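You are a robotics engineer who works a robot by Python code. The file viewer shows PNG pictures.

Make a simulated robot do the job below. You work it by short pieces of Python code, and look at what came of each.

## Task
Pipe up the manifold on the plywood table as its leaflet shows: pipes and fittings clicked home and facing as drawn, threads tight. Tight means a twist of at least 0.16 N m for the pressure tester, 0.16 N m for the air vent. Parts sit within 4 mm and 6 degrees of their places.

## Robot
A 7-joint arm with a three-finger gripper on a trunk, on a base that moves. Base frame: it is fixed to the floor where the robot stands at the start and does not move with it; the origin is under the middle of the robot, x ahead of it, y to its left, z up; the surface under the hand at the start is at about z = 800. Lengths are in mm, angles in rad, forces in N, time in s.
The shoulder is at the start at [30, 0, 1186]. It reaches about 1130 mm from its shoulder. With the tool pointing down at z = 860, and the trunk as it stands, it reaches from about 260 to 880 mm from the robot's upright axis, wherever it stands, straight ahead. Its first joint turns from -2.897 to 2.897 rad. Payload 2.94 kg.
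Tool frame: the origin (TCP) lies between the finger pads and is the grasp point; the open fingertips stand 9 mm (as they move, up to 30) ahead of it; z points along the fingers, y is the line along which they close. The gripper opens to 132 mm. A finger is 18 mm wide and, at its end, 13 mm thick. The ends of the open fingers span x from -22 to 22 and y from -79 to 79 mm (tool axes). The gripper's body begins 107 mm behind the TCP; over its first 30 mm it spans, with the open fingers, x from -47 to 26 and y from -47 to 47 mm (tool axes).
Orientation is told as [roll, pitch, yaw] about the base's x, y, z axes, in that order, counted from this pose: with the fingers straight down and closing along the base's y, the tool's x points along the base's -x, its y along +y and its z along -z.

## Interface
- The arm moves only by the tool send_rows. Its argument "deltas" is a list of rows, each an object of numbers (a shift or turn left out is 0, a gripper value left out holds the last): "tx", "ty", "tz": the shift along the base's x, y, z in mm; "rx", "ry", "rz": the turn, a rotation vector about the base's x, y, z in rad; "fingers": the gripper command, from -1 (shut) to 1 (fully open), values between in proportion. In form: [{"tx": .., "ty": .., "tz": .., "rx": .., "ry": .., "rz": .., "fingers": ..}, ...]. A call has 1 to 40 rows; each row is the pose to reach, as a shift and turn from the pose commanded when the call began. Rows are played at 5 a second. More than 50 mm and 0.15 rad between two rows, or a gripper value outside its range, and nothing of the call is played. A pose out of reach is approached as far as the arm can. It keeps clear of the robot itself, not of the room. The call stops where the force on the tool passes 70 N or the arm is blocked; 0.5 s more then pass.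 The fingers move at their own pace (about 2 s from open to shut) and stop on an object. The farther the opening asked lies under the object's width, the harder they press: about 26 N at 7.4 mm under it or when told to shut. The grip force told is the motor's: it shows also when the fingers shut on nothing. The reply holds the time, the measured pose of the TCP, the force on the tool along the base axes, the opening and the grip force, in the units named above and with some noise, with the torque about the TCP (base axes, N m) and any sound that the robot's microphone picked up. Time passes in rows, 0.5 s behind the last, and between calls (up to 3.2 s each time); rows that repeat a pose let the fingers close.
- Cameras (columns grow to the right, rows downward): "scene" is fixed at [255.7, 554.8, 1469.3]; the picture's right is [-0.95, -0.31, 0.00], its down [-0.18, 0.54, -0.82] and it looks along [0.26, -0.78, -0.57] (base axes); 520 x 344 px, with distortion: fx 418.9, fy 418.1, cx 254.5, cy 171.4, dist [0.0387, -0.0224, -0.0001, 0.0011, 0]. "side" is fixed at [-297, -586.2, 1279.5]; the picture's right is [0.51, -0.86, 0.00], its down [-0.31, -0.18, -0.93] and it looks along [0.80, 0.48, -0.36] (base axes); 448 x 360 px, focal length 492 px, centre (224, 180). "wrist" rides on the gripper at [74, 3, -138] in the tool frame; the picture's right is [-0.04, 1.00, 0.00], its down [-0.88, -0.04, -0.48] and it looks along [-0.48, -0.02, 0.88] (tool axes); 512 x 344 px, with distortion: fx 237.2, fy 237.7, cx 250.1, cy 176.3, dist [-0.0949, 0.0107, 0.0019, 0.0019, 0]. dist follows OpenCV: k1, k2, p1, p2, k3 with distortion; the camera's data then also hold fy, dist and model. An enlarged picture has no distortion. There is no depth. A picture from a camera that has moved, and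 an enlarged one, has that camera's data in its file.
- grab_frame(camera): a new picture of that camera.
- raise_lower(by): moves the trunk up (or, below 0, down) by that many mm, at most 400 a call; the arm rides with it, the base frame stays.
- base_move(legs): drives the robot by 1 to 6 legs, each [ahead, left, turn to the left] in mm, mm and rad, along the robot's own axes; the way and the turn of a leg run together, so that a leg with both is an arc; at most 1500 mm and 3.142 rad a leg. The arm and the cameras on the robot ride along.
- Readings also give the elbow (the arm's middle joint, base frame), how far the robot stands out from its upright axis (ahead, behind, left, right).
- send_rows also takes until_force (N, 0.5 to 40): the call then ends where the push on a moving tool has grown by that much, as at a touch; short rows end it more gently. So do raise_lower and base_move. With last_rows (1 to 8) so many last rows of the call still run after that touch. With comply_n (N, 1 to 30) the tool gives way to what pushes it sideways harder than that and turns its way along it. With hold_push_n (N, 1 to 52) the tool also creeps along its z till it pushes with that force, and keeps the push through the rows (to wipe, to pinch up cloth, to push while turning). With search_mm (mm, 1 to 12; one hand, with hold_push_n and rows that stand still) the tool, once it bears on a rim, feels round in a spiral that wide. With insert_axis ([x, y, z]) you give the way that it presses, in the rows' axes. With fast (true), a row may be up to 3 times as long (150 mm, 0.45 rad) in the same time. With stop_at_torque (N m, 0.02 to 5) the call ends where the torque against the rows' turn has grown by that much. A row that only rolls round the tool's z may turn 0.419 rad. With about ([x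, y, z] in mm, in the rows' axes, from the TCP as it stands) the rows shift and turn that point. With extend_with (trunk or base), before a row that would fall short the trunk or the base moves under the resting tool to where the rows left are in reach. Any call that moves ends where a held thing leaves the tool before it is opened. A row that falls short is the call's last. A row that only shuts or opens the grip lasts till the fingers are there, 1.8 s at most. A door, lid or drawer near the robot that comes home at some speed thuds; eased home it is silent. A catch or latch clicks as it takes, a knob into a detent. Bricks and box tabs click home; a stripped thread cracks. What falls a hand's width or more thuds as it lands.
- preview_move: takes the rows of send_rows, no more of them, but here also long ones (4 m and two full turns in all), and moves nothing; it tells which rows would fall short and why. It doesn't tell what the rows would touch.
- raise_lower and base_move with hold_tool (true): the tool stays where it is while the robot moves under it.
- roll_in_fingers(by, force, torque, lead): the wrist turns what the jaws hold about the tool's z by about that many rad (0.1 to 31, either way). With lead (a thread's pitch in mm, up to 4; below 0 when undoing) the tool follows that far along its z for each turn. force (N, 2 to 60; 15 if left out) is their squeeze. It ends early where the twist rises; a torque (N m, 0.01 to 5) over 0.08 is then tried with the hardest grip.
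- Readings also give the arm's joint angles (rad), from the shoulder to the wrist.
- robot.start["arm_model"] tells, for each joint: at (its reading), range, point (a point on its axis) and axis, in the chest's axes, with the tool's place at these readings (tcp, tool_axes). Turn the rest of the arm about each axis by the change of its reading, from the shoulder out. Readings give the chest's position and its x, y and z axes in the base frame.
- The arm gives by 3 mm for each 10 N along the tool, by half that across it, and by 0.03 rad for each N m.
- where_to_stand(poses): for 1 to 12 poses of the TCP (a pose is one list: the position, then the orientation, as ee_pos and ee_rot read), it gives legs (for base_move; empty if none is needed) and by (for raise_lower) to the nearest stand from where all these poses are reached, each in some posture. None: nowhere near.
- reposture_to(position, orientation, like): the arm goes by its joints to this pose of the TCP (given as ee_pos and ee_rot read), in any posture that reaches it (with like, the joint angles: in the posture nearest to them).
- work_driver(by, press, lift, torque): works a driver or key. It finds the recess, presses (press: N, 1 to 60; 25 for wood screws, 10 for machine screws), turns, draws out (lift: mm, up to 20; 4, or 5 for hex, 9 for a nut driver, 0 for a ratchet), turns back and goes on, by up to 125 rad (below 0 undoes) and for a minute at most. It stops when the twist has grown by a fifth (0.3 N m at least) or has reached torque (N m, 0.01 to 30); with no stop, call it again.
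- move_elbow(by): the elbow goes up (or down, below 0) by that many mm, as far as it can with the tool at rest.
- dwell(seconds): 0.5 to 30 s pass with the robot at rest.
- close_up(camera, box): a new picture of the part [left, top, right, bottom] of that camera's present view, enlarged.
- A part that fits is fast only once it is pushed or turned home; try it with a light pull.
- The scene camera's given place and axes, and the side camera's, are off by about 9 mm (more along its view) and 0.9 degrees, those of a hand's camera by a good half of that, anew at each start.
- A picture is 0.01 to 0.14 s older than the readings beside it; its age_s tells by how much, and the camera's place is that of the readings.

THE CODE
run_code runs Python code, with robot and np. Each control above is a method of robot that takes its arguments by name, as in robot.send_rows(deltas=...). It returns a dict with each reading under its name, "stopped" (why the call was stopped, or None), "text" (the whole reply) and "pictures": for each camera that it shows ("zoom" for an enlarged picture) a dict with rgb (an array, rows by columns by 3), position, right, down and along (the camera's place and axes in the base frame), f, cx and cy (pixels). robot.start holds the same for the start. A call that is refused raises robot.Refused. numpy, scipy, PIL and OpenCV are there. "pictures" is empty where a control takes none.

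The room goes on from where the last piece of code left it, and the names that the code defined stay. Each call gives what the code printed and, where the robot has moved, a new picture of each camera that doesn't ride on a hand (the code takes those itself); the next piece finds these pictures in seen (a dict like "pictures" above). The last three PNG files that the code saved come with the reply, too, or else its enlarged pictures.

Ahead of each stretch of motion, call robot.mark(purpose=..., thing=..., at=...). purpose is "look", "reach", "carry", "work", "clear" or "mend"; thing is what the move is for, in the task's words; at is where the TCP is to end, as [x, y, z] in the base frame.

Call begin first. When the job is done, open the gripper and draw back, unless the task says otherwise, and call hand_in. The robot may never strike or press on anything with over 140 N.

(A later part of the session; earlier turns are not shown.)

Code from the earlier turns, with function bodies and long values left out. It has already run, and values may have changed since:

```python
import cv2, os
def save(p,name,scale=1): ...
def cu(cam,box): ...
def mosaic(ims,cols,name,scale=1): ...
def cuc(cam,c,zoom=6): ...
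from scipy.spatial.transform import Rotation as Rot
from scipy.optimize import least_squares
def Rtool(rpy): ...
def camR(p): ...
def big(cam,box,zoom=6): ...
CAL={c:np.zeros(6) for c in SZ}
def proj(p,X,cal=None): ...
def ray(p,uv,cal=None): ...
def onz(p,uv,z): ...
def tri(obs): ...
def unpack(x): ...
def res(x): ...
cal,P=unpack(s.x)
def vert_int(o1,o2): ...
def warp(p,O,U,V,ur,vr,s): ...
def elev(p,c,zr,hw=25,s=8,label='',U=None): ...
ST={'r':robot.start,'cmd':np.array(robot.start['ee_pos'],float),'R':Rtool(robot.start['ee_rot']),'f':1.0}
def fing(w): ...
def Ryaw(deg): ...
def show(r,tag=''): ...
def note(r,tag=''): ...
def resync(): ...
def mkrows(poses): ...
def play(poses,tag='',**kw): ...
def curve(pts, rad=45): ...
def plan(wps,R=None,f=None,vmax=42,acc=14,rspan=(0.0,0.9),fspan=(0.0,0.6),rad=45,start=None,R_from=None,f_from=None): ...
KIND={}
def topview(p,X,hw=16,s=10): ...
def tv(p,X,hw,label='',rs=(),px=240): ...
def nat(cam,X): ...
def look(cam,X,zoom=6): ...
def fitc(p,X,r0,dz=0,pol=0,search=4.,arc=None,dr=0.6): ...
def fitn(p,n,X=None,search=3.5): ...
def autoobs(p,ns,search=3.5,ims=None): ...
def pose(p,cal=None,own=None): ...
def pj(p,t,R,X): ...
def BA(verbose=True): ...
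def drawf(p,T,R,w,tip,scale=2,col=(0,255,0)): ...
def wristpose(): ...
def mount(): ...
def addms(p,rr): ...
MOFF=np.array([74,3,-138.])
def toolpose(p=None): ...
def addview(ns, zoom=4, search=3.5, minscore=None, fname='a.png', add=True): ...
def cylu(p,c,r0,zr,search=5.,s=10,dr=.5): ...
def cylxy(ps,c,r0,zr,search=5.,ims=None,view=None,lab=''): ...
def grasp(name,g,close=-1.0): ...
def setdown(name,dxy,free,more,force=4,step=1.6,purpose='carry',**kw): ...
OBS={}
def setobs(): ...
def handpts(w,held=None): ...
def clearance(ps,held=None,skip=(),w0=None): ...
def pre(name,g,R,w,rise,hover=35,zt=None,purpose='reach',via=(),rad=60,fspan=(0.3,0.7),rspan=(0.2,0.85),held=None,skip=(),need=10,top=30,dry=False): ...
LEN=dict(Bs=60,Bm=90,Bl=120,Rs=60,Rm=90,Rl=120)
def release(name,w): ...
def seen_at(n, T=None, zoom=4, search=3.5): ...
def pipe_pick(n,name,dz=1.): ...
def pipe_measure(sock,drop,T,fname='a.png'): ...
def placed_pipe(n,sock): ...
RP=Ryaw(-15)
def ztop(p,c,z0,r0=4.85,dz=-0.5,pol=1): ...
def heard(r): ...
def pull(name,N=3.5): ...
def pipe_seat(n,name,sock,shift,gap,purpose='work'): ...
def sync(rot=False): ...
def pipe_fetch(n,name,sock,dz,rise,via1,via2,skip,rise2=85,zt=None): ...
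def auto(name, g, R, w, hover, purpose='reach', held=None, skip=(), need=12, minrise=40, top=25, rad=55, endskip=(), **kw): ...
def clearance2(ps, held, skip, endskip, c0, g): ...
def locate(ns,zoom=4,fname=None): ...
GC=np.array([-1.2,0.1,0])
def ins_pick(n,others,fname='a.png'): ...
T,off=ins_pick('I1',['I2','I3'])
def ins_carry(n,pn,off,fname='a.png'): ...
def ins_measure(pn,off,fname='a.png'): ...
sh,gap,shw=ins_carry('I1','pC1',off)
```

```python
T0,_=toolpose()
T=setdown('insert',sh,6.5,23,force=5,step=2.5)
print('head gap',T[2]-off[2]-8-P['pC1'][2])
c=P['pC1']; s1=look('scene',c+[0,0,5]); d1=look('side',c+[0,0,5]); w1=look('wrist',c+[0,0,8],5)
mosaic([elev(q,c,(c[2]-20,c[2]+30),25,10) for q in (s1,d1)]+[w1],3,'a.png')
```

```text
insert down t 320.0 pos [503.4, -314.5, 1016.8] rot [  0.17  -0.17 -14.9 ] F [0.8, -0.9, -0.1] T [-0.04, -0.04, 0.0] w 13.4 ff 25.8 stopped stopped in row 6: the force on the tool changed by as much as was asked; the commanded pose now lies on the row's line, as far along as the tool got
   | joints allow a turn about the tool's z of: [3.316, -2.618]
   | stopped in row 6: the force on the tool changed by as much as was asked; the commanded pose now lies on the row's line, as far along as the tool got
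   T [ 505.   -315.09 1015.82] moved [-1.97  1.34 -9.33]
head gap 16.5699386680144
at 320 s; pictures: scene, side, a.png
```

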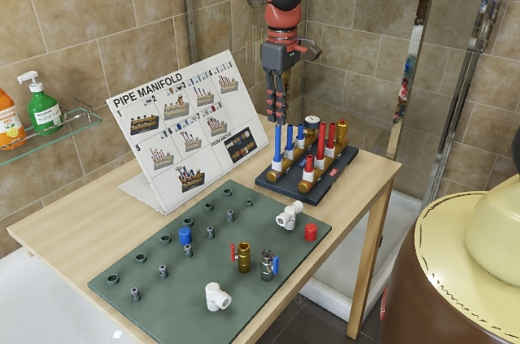

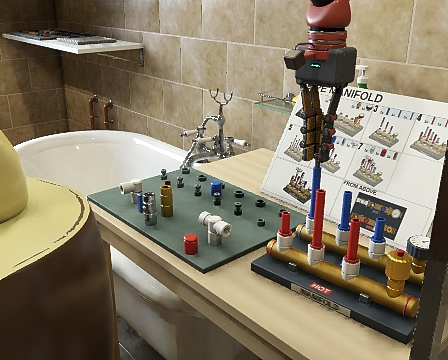

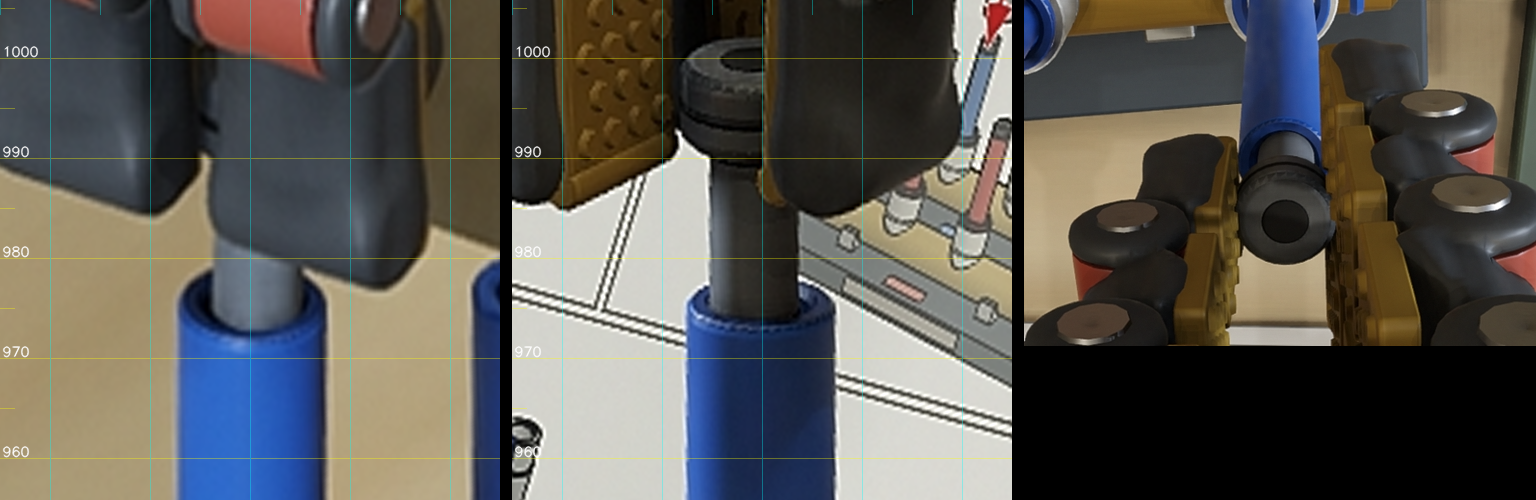

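```python
c0=ST['cmd'].copy(); R_=ST['R']
robot.mark(purpose='work',thing='insert',at=[float(c0[0]+.9),float(c0[1]-.4),float(c[2]+8+off[2])])
ps=[(c0+[.9,-.4,-0.3],R_,None)]+[(c0+[.9,-.4,-2.0*i],R_,None) for i in range(1,14)]
r=play(ps,'insert push',until_force=14); T,TR=toolpose()
print('head gap',T[2]-off[2]-8-P['pC1'][2])
s1=look('scene',c+[0,0,5]); d1=look('side',c+[0,0,5]); w1=look('wrist',c+[0,0,8],5)
mosaic([elev(q,c,(c[2]-20,c[2]+30),25,10) for q in (s1,d1)]+[w1],3,'a.png')
```

```text
insert push t 323.2 pos [504.5, -315.1, 1001.3] rot [  0.17   0.   -14.78] F [1.0, 1.1, 3.3] T [0.07, -0.04, -0.01] w 13.4 ff 26.2 stopped stopped in row 13: the force on the tool changed by as much as was asked; the commanded pose now lies on the row's line, as far along as the tool got
   | joints allow a turn about the tool's z of: [3.316, -2.618]
   | stopped in row 13: the force on the tool changed by as much as was asked; the commanded pose now lies on the row's line, as far along as the tool got
head gap 3.083401716098706
at 323 s; pictures: scene, side, a.png
```

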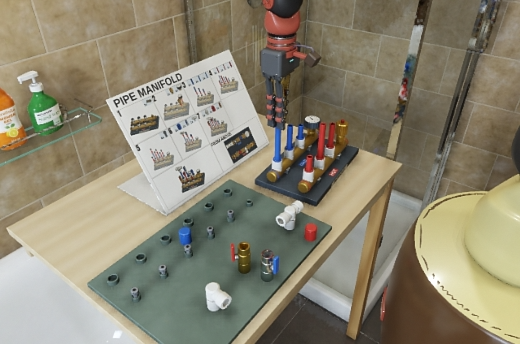

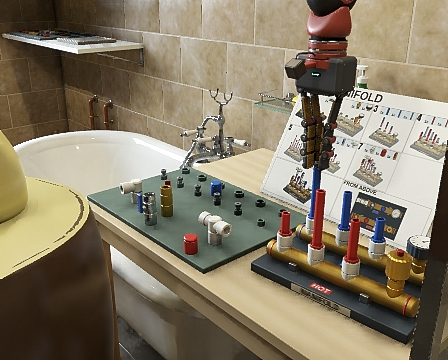

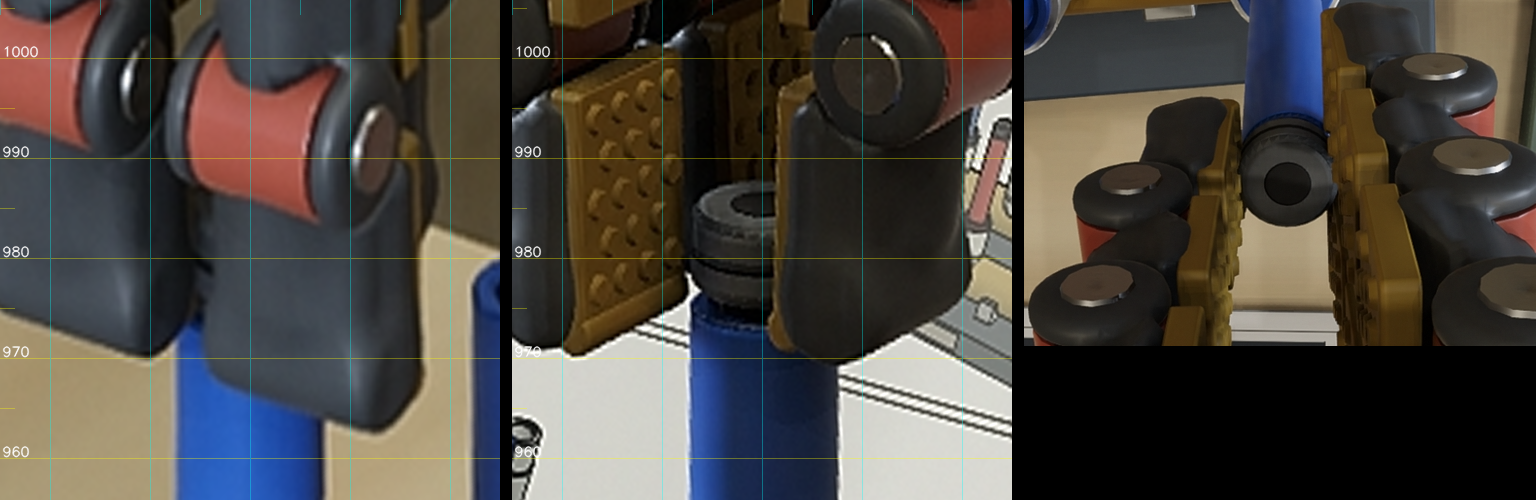

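```python
c0=ST['cmd'].copy(); R_=ST['R']
ps=[(c0+[0,0,-1.6*i],R_,None) for i in range(1,10)]
r=play(ps,'insert push',until_force=19); T,TR=toolpose()
print('head gap',T[2]-off[2]-8-P['pC1'][2])
s1=look('scene',c+[0,0,5]); d1=look('side',c+[0,0,5]); w1=look('wrist',c+[0,0,8],5)
mosaic([elev(q,c,(c[2]-20,c[2]+30),25,10) for q in (s1,d1)]+[w1],3,'a.png')
```

```text
insert push t 325.2 pos [505.0, -315.4, 1001.3] rot [  0.06   0.   -14.78] F [0.5, 1.2, 4.9] T [0.07, -0.08, -0.02] w 13.4 ff 25.7 stopped stopped in row 8: the force on the tool changed by as much as was asked; the commanded pose now lies on the row's line, as far along as the tool got
   | joints allow a turn about the tool's z of: [3.316, -2.618]
   | stopped in row 8: the force on the tool changed by as much as was asked; the commanded pose now lies on the row's line, as far along as the tool got
head gap 1.7424964916224326
at 325 s; pictures: scene, side, a.png
```

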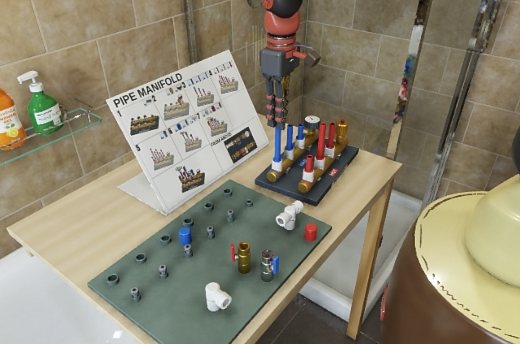

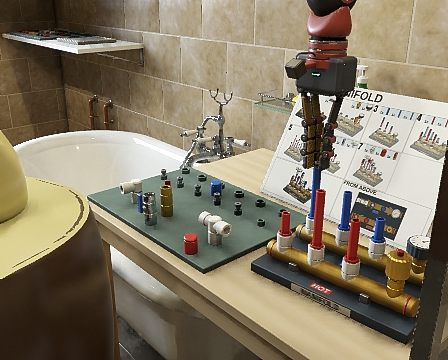

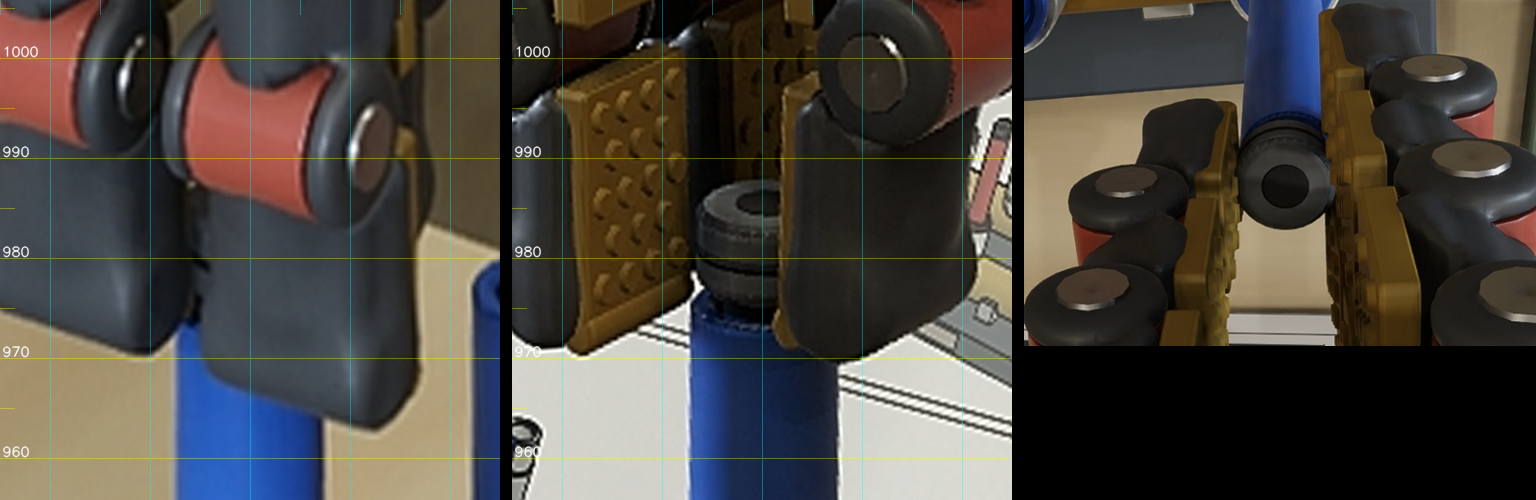

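```python
c0=ST['cmd'].copy(); R_=ST['R']
robot.mark(purpose='mend',thing='insert',at=[float(c0[0]),float(c0[1]),float(c0[2]+3)])
r=play([(c0+[0,0,1],R_,fing(21)),(c0+[-.3,.3,3.2],R_,fing(21)),(c0+[-.3,.3,3.6],R_,fing(21))],'open, rise')
d1=look('side',c+[0,0,5]); print(ztop(d1,c,c[2]+9,3.35,0,1)); d_a=d1
r=play([(ST['cmd'].copy(),R_,-1.0)],'shut')
s1=look('scene',c+[0,0,5]); d1=look('side',c+[0,0,5]); w1=look('wrist',c+[0,0,8],5)
mosaic([elev(q,c,(c[2]-20,c[2]+30),25,10) for q in (d_a,d1)]+[w1],3,'a.png')
```

```text
open, rise t 327.0 pos [502.9, -313.8, 1004.9] rot [  0.17   0.11 -14.78] F [0.4, -0.3, 0.4] T [0.05, 0.01, -0.01] w 21.3 ff 0.0 stopped None
   | joints allow a turn about the tool's z of: [3.316, -2.618]
(np.float64(983.7756699249917), np.float64(3.6100000000000003), np.float64(2.182233611001713))
shut t 328.2 pos [503.4, -314.0, 1005.1] rot [ -0.23  -0.06 -14.73] F [0.3, -0.5, -0.3] T [0.03, 0.02, -0.03] w 14.4 ff 26.1 stopped None
   | mean force: [0.26, -0.15, 0.28]
   | joints allow a turn about the tool's z of: [3.316, -2.618]
at 328 s; pictures: scene, side, a.png
```

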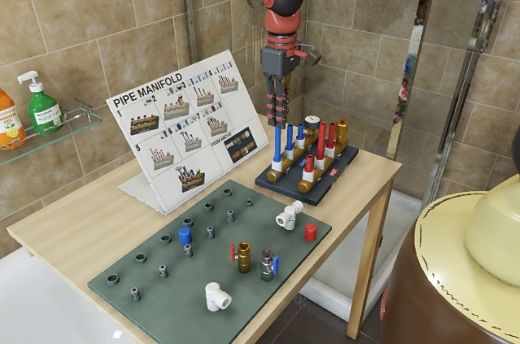

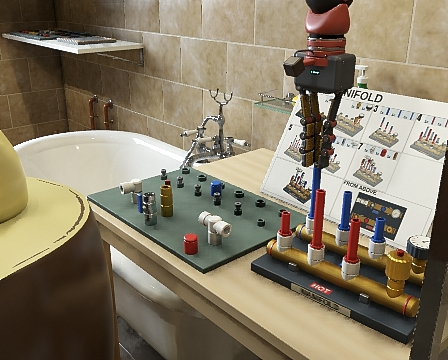

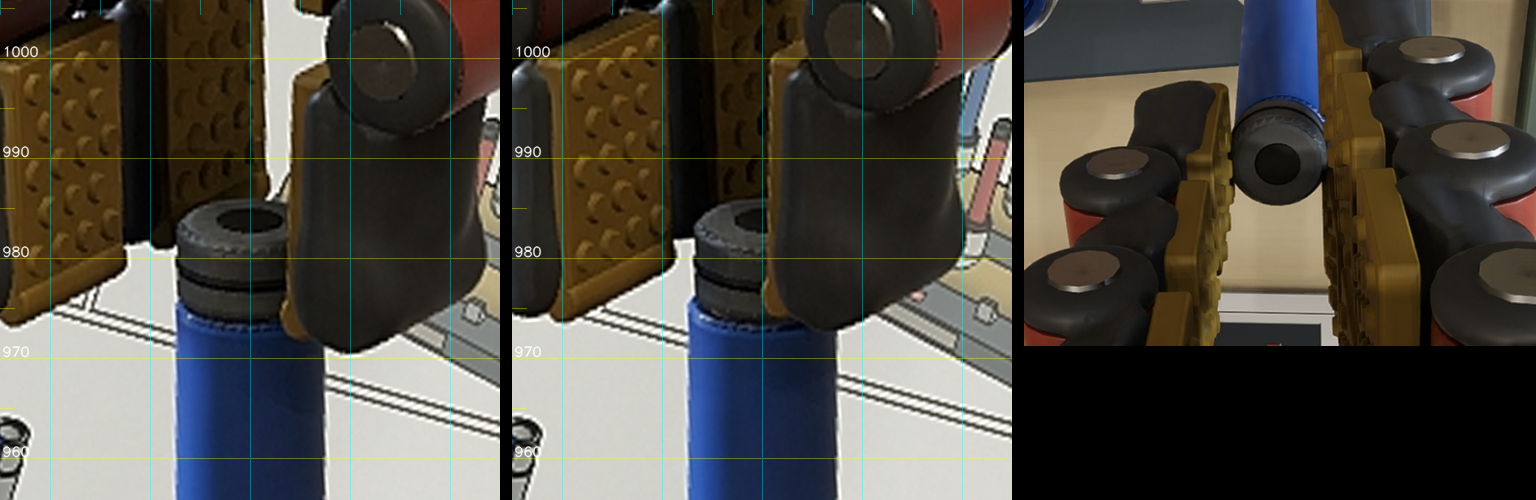

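```python
c0=ST['cmd'].copy(); R_=ST['R']
robot.mark(purpose='work',thing='insert',at=[float(c0[0]),float(c0[1]),float(c0[2]-1)])
ps=[(c0+[0,0,-1.6*i],R_,None) for i in range(1,9)]
r=play(ps,'insert push',until_force=16); T,TR=toolpose()
s1=look('scene',c+[0,0,5]); d1=look('side',c+[0,0,5]); w1=look('wrist',c+[0,0,8],5)
mosaic([elev(q,c,(c[2]-20,c[2]+30),25,10) for q in (s1,d1)]+[w1],3,'a.png')
```

```text
insert push t 330.1 pos [504.6, -315.6, 1004.9] rot [ -0.23  -0.06 -14.73] F [-0.1, 1.5, 2.8] T [0.06, -0.02, 0.0] w 14.4 ff 26.4 stopped stopped in row 7: the force on the tool changed by as much as was asked; the commanded pose now lies on the row's line, as far along as the tool got
   | joints allow a turn about the tool's z of: [3.316, -2.618]
   | stopped in row 7: the force on the tool changed by as much as was asked; the commanded pose now lies on the row's line, as far along as the tool got
at 330 s; pictures: scene, side, a.png
```

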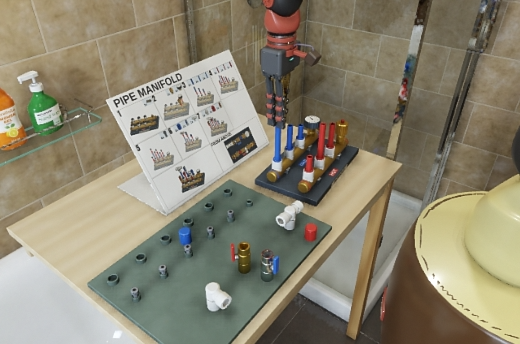

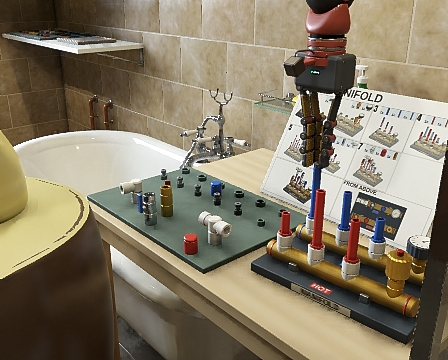

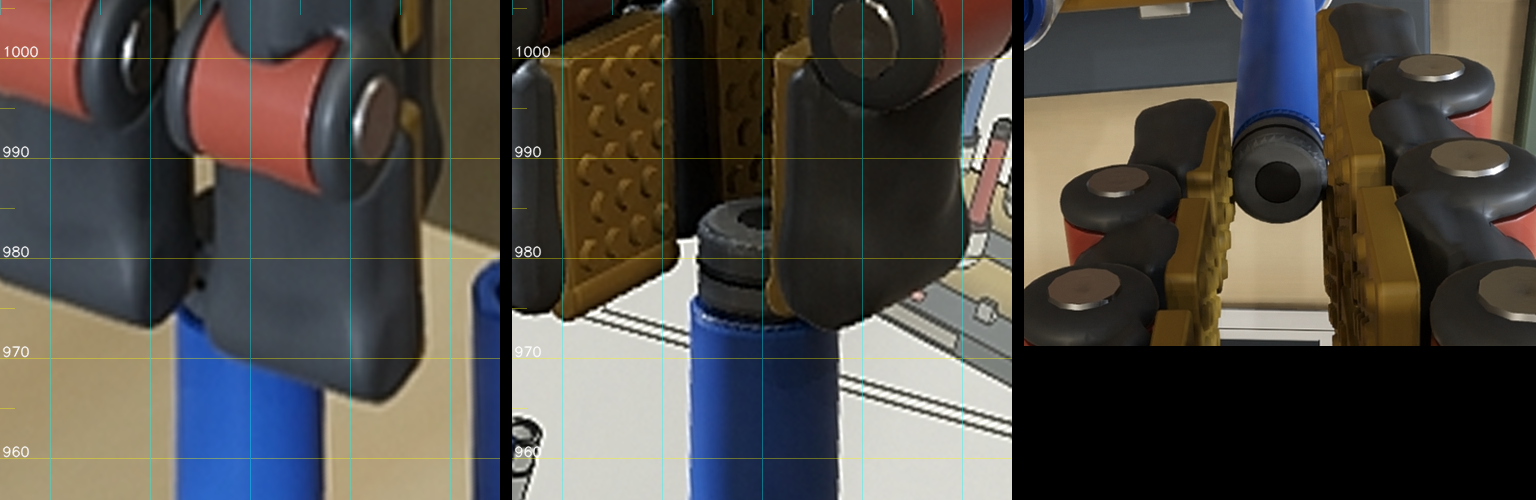

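```python
def ins_pick(n,others,fname='b.png',dz=17.3):
    T,TR,own=locate([n]+others); ST['cmd']=T.copy()
    g=np.r_[P[n][:2],P[n][2]+dz]-ST['R']@GC; d=g-T
    robot.mark(purpose='reach',thing='insert',at=g.tolist())
    ps=[(T+np.r_[d[:2]*a,d[2]*b],ST['R'],None) for a,b in [(.6,.25),(1,.6),(1,.88),(1,1)]]+[(g,ST['R'],-1.0)]
    r=play(ps,'grasp '+n); T,TR,own=locate(others); 
    w1=look('wrist',T+[0,0,-22],5); w1['own']=own; q=fitn(w1,n); off=(q[0]-T)@TR; print('   err',(T-g).round(2),'top in tool',off.round(2),np.round(q[1:],2))
    assert 12<r['width']<15.5
    OBS[n]=(*P[n][:2],8.5,825); return T,off
def ins_carry(n,pn,off,fname='a.png'):
    drop=off[2]+26.3; c=P[pn]
    g=np.r_[c[:2],c[2]+8+off[2]]-RP@np.r_[off[:2],0]
    T=auto('insert',g,RP,None,hover=18.3+9,purpose='carry',held=(4.5,drop),skip=(n,),endskip=(pn,),need=11,top=35,rad=45)
    return ins_measure(pn,off,fname)
def ins_done(pn):
    r=release('insert',28); c=P[pn]; OBS[pn]=(*c[:2],7.5,c[2]+8)
    d1=look('side',c+[0,0,5]); z=ztop(d1,c,c[2]+8,3.35,0,1); print('   insert top',np.round(z,2),'expected',round(c[2]+8,2)); return d1
def ins_fetch(n,others,pn,last):
    sync(True)
    g=np.r_[P[n][:2],P[n][2]+17.3]-RP@GC
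    auto('insert',g,RP,28,hover=16,skip=(last,),endskip=(n,),top=35,rad=50)
    T,off=ins_pick(n,others)
    return (off,)+ins_carry(n,pn,off)
ins_done('pC1')
off,sh,gap,shw=ins_fetch('I2',['I3','I4','bcap'],'pC2','pC1')
```

```text
release insert t 331.0 pos [502.6, -315.2, 1006.3] rot [ -0.11  -0.06 -14.73] F [-0.2, -0.6, -0.3] T [0.02, -0.02, 0.01] w 27.8 ff 0.2 stopped None
   | mean force: [0.02, 0.16, 0.9]
   | joints allow a turn about the tool's z of: [3.316, -2.618]
   insert top [983.84   3.55   2.24] expected 983.82
   rise 40 dz2 50 clearance (12.4, 'pC1', 1) rows 10
reach insert t 333.6 pos [558.9, -121.8, 874.9] rot [ -0.06   0.23 -15.36] F [0.2, 0.3, 0.5] T [0.0, 0.01, -0.02] w 27.8 ff 0.1 stopped None
   | joints allow a turn about the tool's z of: [2.967, -2.967]
   err [ 1.1   0.04 -0.15]
   locate ['I2', 'I3', 'I4', 'bcap'] T [ 559.07 -122.67  873.19] vs given [-0.94  1.    0.15] vs ee [ 0.17 -0.87 -1.71] res 0.4
grasp I2 t 335.6 pos [557.6, -123.7, 857.2] rot [ -0.06   0.29 -15.36] F [-0.5, -0.1, -0.2] T [0.01, 0.0, -0.02] w 13.9 ff 26.2 stopped None
   | joints allow a turn about the tool's z of: [2.967, -2.967]
   locate ['I3', 'I4', 'bcap'] T [ 558.28 -123.84  855.93] vs given [-0.45 -1.17 -0.34] vs ee [ 0.68 -0.14 -1.27] res 0.3
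   err [-0.63 -0.14 -1.25] top in tool [-2.18  0.34 16.04] [3.41 2.94]
   rise 130 dz2 65 clearance (13.6, 'pC1', 9) rows 14
carry insert t 339.5 pos [488.8, -378.6, 997.3] rot [ -0.06   0.29 -15.36] F [0.5, 0.0, 0.2] T [0.02, 0.01, 0.0] w 13.9 ff 26.3 stopped None
   | joints allow a turn about the tool's z of: [3.316, -2.443]
   err [-0.07 -1.19 -0.92]
   stem [-0.72 -1.02] [('scene', np.float64(0.95), np.float64(4.95), 0.6), ('side', np.float64(0.8), np.float64(4.4), 1.32)]
   pipe [0.1  0.03] [('scene', np.float64(-0.1), np.float64(7.3), 1.12), ('side', np.float64(0.0), np.float64(7.4), 1.44)]
   wrist: top [-0.07 -1.17 34.38] bore [1.08 0.12 0.  ] [5.34 1.92] shift [1.15 1.29]
   gap 8.1 shift [0.82 1.05]
at 340 s; pictures: scene, side, a.png
```

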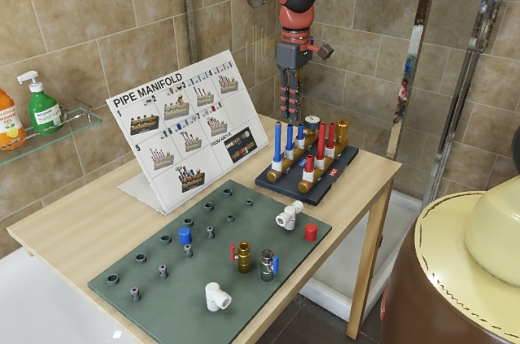

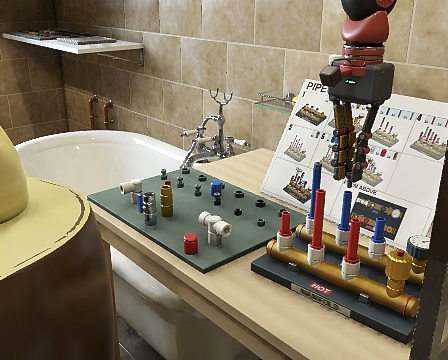

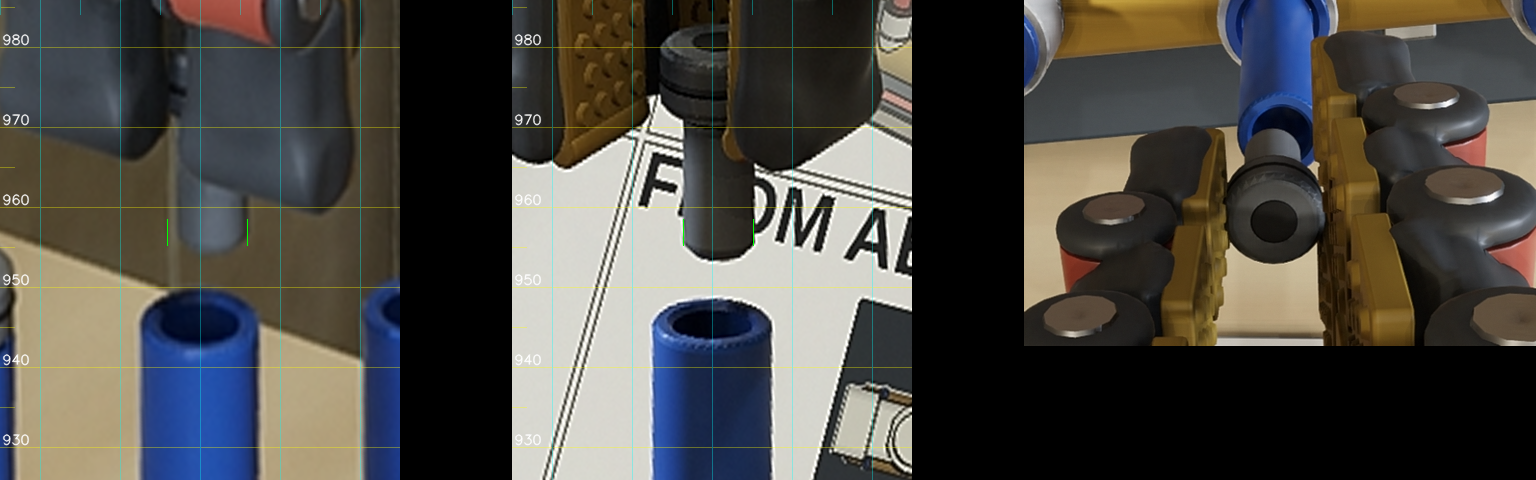

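```python
def cylxy(ps,c,r0,zr,search=5.,ims=None,view=None,lab='',dr=.25):
    A=[];b=[];info=[]
    for p in ps:
        u,rr,sc,U=cylu(p,c,r0,zr,search,dr=dr); A.append(U[:2]); b.append(u); info.append((p['cam'],round(float(u),2),round(float(rr),2),round(float(sc),2)))
        if ims is not None:
            vz=view or (zr[0]-20,zr[1]+15); hw=25; s=8
            im=elev(p,c,vz,hw,s,lab)
            for e in (u-rr,u+rr): cv2.line(im,(int((e+hw)*s),int((vz[1]-zr[0])*s)),(int((e+hw)*s),int((vz[1]-zr[1])*s)),(0,255,0),1)
            ims.append(im)
    x=np.linalg.lstsq(np.array(A),np.array(b),rcond=None)[0]
    return np.array(c[:2])+x,info
def ins_measure(pn,off,fname='a.png'):
    c=P[pn]; T,TR=toolpose(); zb=(T[2]+ST['r']['ee_pos'][2]-1.)/2-off[2]-26.0
    s1=look('scene',c+[0,0,10]); d1=look('side',c+[0,0,10]); w1=look('wrist',c+[0,0,18],5)
    ims=[]
    pe,info=cylxy([s1,d1],c,4.38,(zb+2.5,zb+6),search=3.5,ims=ims,view=(c[2]-20,c[2]+40),dr=.15); print('   stem',(pe-c[:2]).round(2),info)
    qi=fitc(w1,T+TR@off,3.35,0,1,2.5); qp=fitc(w1,c,4.9,-.5,1,3.5,arc=None)
    print('   wrist: top',(qi[0]-c).round(2),'bore',(qp[0]-c).round(2),np.round(qp[1:],2),'shift',(qp[0]-qi[0])[:2].round(2))
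    print('   gap',round(zb-c[2],1),'shift',(c[:2]-pe).round(2))
    mosaic(ims+[w1],3,fname); return c[:2]-pe,zb-c[2],(qp[0]-qi[0])[:2]
def ins_near(pn,off,sh,gap,fname='b.png'):
    c0=ST['cmd'].copy(); R_=ST['R']; dz=gap-2.8
    robot.mark(purpose='carry',thing='insert',at=[float(c0[0]+sh[0]),float(c0[1]+sh[1]),float(P[pn][2]+8+off[2])])
    play([(c0+np.r_[np.asarray(sh)*a,-dz*b],R_,None) for a,b in [(.8,.5),(1,1)]],'insert near')
    return ins_measure(pn,off,fname)
def ins_feed(pn,off,sh,gap):
    c0=ST['cmd'].copy(); R_=ST['R']
    zs=np.r_[1.2,3,5,8,11.5,15,18,20.5,22.5,24.5,26.5,28.5]
    r=play([(c0+np.r_[sh,-z],R_,None) for z in zs],'insert feed',until_force=7); T,_=toolpose()
    hg=(T[2]+r['ee_pos'][2]-1)/2-off[2]-8-P[pn][2]; print('   head gap',round(hg,1)); return hg
sh,gap,shw=ins_near('pC2',off,(1.3,1.2),9)
```

```text
insert near t 340.3 pos [489.5, -376.4, 991.1] rot [ -0.06   0.29 -15.24] F [0.4, 0.0, -0.4] T [0.01, 0.03, 0.0] w 13.9 ff 26.1 stopped None
   | joints allow a turn about the tool's z of: [3.316, -2.443]
   stem [0.11 1.01] [('scene', -0.35, 4.43, 0.55), ('side', -0.95, 4.43, 1.56)]
   wrist: top [ 0.54  1.21 28.69] bore [0.52 0.52 0.  ] [5.34 1.78] shift [-0.02 -0.69]
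   gap 2.5 shift [-0.11 -1.01]
at 340 s; pictures: scene, side, b.png
```

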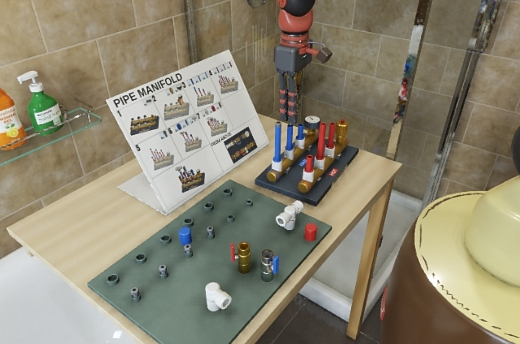

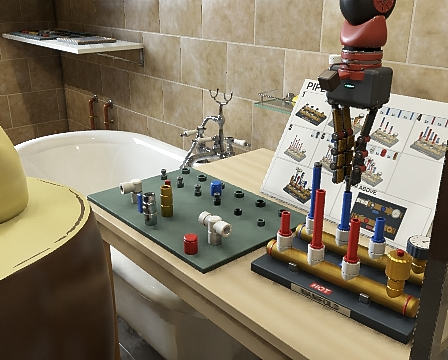

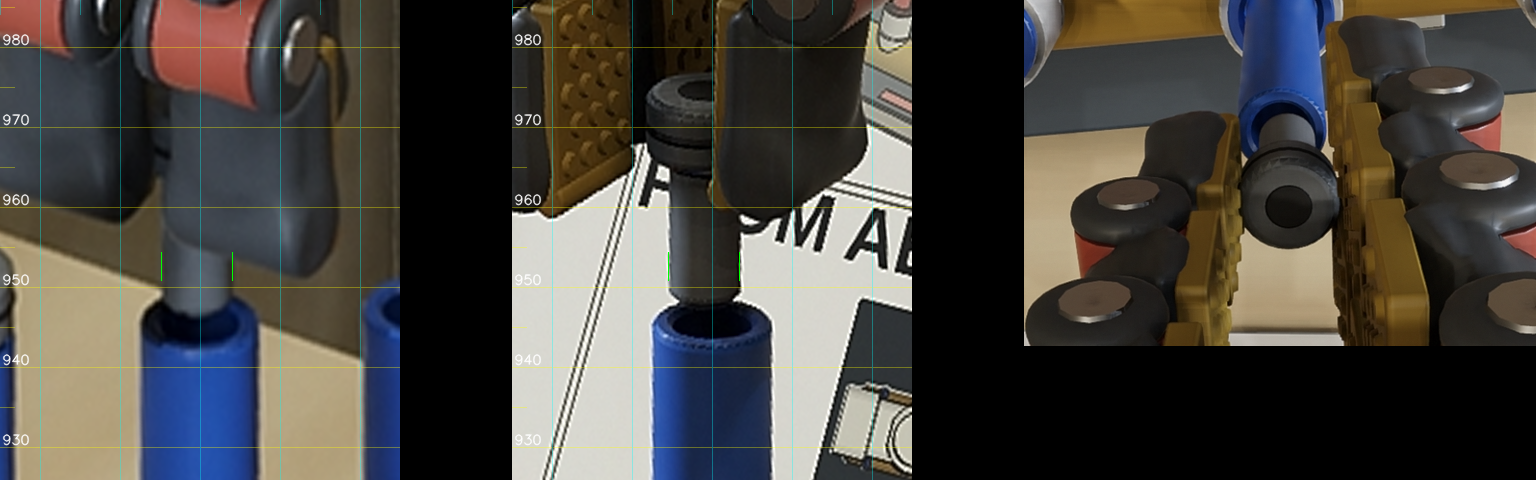

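```python
hg=ins_feed('pC2',off,(-.1,-.6),3)
c=P['pC2']; s1=look('scene',c+[0,0,5]); d1=look('side',c+[0,0,5]); w1=look('wrist',c+[0,0,8],5)
mosaic([elev(q,c,(c[2]-20,c[2]+30),25,10) for q in (s1,d1)]+[w1],3,'a.png')
```

```text
insert feed t 343.1 pos [490.4, -377.3, 971.8] rot [  0.06   0.23 -15.36] F [-0.4, 0.6, 1.2] T [0.05, 0.01, -0.01] w 13.9 ff 26.3 stopped stopped in row 11: the force on the tool changed by as much as was asked; the commanded pose now lies on the row's line, as far along as the tool got
   | joints allow a turn about the tool's z of: [3.316, -2.443]
   | stopped in row 11: the force on the tool changed by as much as was asked; the commanded pose now lies on the row's line, as far along as the tool got
   head gap 0.8
at 343 s; pictures: scene, side, a.png
```

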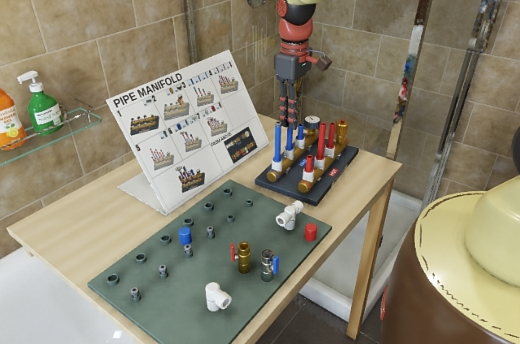

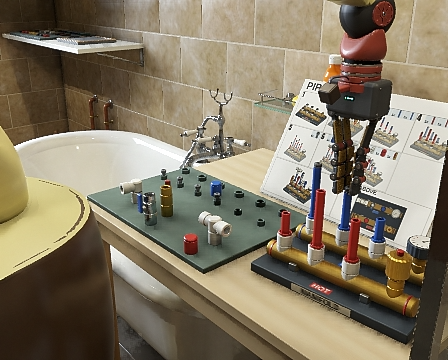

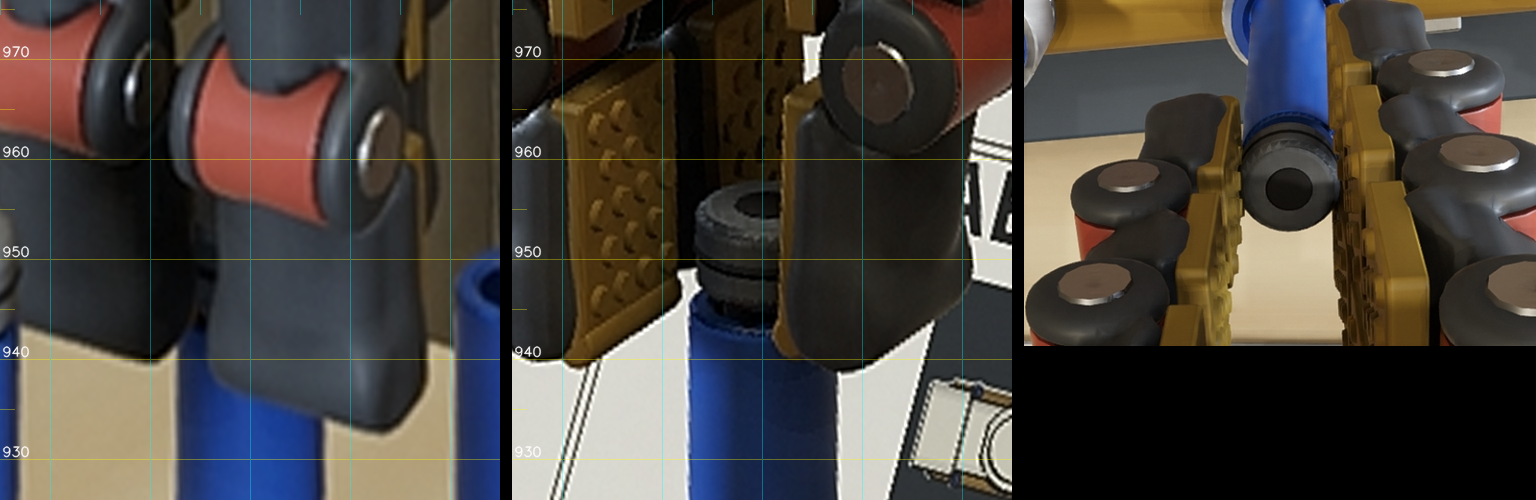

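```python
def ins_fetch(n,others,pn,last):
    sync(True)
    g=np.r_[P[n][:2],P[n][2]+18]-RP@GC
    auto('insert',g,RP,28,hover=16,skip=(last,),endskip=(n,),top=35,rad=50)
    T,off=ins_pick(n,others,dz=18)
    return (off,)+ins_carry(n,pn,off)
def ins_all(n,others,pn,last):
    off,sh,gap,shw=ins_fetch(n,others,pn,last); globals().update(off=off,sh=sh,gap=gap,shw=shw)
    assert np.linalg.norm(sh-shw)<1.4,'cameras disagree'
    sh,gap,shw=ins_near(pn,off,sh*0.8,gap); globals().update(sh=sh,gap=gap,shw=shw)
    assert np.linalg.norm(sh-shw)<1.4 and np.linalg.norm(sh)<1.6,'cameras disagree'
    hg=ins_feed(pn,off,sh*0.7,gap); assert hg<3.5,'not in'
    d1=ins_done(pn); c=P[pn]; mosaic([elev(d1,c,(c[2]-20,c[2]+30),25,8)],1,'c.png')
ins_done('pC2')
ins_all('I3',['I4','I5','bcap'],'pC3','pC2')
```

```text
release insert t 343.8 pos [488.6, -378.2, 971.2] rot [  0.17   0.23 -15.47] F [0.0, 0.3, 0.8] T [-0.01, -0.01, 0.03] w 27.9 ff 0.0 stopped None
   | mean force: [0.32, -0.07, 1.02]
   | joints allow a turn about the tool's z of: [3.316, -2.443]
   insert top [953.66   3.59   2.11] expected 953.86
Traceback (most recent call last):
  File "code53", line 16, in <module>
    ins_all('I3',['I4','I5','bcap'],'pC3','pC2')
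    ~~~~~~~^^^^^^^^^^^^^^^^^^^^^^^^^^^^^^^^^^^^^
  File "code53", line 9, in ins_all
    off,sh,gap,shw=ins_fetch(n,others,pn,last); globals().update(off=off,sh=sh,gap=gap,shw=shw)
                   ~~~~~~~~~^^^^^^^^^^^^^^^^^^
  File "code53", line 5, in ins_fetch
    auto('insert',g,RP,28,hover=16,skip=(last,),endskip=(n,),top=35,rad=50)
    ~~~~^^^^^^^^^^^^^^^^^^^^^^^^^^^^^^^^^^^^^^^^^^^^^^^^^^^^^^^^^^^^^^^^^^^
  File "code41", line 13, in auto
    else: raise Exception('no path')
          ^^^^^^^^^^^^^^^^^^^^^^^^^^
Exception: no path
at 344 s; pictures: scene, side, 615_zoom.png
```

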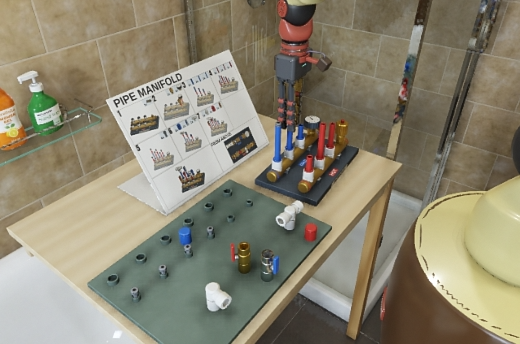

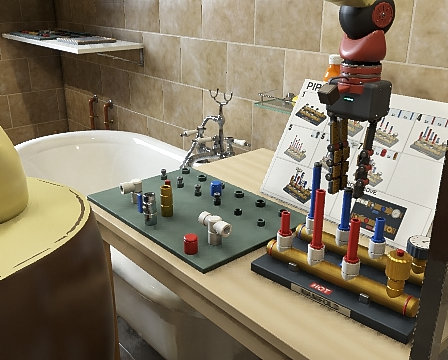

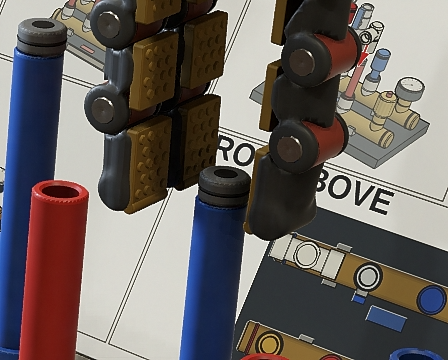

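```python
def ins_fetch(n,others,pn,last,yaw=-15):
    sync(True); Rp=Ryaw(yaw)
    g=np.r_[P[n][:2],P[n][2]+18]-Rp@GC
    auto('insert',g,Rp,28,hover=16,skip=(last,),endskip=(n,),top=35,rad=50,need=11)
    T,off=ins_pick(n,others,dz=18)
    return (off,)+ins_carry(n,pn,off)
def ins_all(n,others,pn,last,yaw=-15):
    off,sh,gap,shw=ins_fetch(n,others,pn,last,yaw); globals().update(off=off,sh=sh,gap=gap,shw=shw)
    assert np.linalg.norm(sh-shw)<1.4,'cameras disagree'
    sh,gap,shw=ins_near(pn,off,sh*0.8,gap); globals().update(sh=sh,gap=gap,shw=shw)
    assert np.linalg.norm(sh-shw)<1.4 and np.linalg.norm(sh)<1.6,'cameras disagree'
    hg=ins_feed(pn,off,sh*0.7,gap); assert hg<3.5,'not in'
    d1=ins_done(pn); c=P[pn]; mosaic([elev(d1,c,(c[2]-20,c[2]+30),25,8)],1,'c.png')
for n,y in [('I3',-15),('I3',5),('I4',-15),('I4',-25),('I5',-15),('I6',-15)]:
    X=handpts(28)@Ryaw(y).T+P[n]+[0,0,18]
    print(n,y,min((round(float(np.hypot(np.maximum(np.hypot(X[:,0]-x,X[:,1]-yy)-rr,0),np.maximum(X[:,2]-zt,0)).min()),1),k) for k,(x,yy,rr,zt) in OBS.items() if k!=n))
ins_all('I3',['I4','I5','bcap'],'pC3','pC2',yaw=5)
```

```text
I3 -15 (5.7, 'bcap')
I3 5 (12.3, 'bcap')
I4 -15 (9.4, 'bcap')
I4 -25 (14.2, 'bcap')
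I5 -15 (30.9, 'I4')
I6 -15 (31.0, 'I5')
   rise 85 dz2 80 clearance (13.0, 'pC1', 5) rows 15
reach insert t 347.8 pos [580.8, -59.1, 876.0] rot [-0.11  0.    5.16] F [0.5, -0.1, 0.3] T [0.03, 0.01, 0.01] w 27.9 ff 0.0 stopped None
   | joints allow a turn about the tool's z of: [3.142, -2.793]
   err [ 1.39 -1.29  1.5 ]
   locate ['I3', 'I5', 'bcap'] T [581.17 -59.28 874.6 ] vs given [-0.86 -0.42 -0.77] vs ee [ 0.37 -0.18 -1.4 ] res 1.8
grasp I3 t 349.7 pos [580.9, -56.1, 858.5] rot [-0.17  0.17  5.1 ] F [0.0, -0.9, -0.1] T [0.01, 0.0, -0.02] w 13.6 ff 25.5 stopped None
   | joints allow a turn about the tool's z of: [3.142, -2.793]
   locate ['I4', 'I5', 'bcap'] T [581.21 -56.84 858.01] vs given [-0.54 -0.05 -0.3 ] vs ee [ 0.31 -0.74 -0.49] res 2.8
   err [0.57 0.73 0.14] top in tool [-0.69  0.83 18.14] [3.39 2.85]
   rise 85 dz2 125 clearance (11.6, 'pC1', 9) rows 18
carry insert t 354.5 pos [476.6, -439.6, 969.6] rot [ -0.23  -0.17 -14.95] F [0.5, 0.2, 0.7] T [0.03, -0.02, 0.02] w 13.3 ff 26.3 stopped None
   | joints allow a turn about the tool's z of: [3.491, -2.443]
   err [2.01 1.86 0.41]
   stem [0.48 0.14] [('scene', -0.5, 4.23, 0.48), ('side', -0.05, 4.48, 1.03)]
   wrist: top [ 2.04  1.83 35.71] bore [1.72 0.94 0.  ] [5.3  1.42] shift [-0.32 -0.89]
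   gap 9.2 shift [-0.48 -0.14]
insert near t 355.4 pos [476.9, -439.6, 963.3] rot [ -0.23  -0.06 -14.95] F [-1.4, 0.7, 0.5] T [-0.04, 0.02, 0.02] w 13.3 ff 26.1 stopped None
   | joints allow a turn about the tool's z of: [3.491, -2.443]
   stem [0.4  0.28] [('scene', -0.45, 4.23, 0.53), ('side', -0.2, 4.48, 0.87)]
   wrist: top [ 1.76  2.3  29.82] bore [1.76 1.16 0.  ] [5.4  1.34] shift [-0.   -1.14]
   gap 3.1 shift [-0.4  -0.28]
insert feed t 358.3 pos [476.7, -441.9, 942.6] rot [ -0.23  -0.17 -14.95] F [1.6, 0.3, -0.2] T [0.01, -0.07, 0.0] w 13.3 ff 25.5 stopped stopped in row 12: the force on the tool changed by as much as was asked; the commanded pose now lies on the row's line, as far along as the tool got
   | joints allow a turn about the tool's z of: [3.491, -2.443]
   | stopped in row 12: the force on the tool changed by as much as was asked; the commanded pose now lies on the row's line, as far along as the tool got
   head gap 0.1
release insert t 359.0 pos [476.4, -440.9, 941.9] rot [ -0.11  -0.06 -14.95] F [-0.7, 0.8, -0.3] T [0.0, 0.03, -0.02] w 28.2 ff 0.2 stopped None
   | mean force: [0.02, -0.36, 0.27]
   | joints allow a turn about the tool's z of: [3.491, -2.443]
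   insert top [923.63   3.63   1.94] expected 923.81
at 359 s; pictures: scene, side, a.png, b.png, c.png
```

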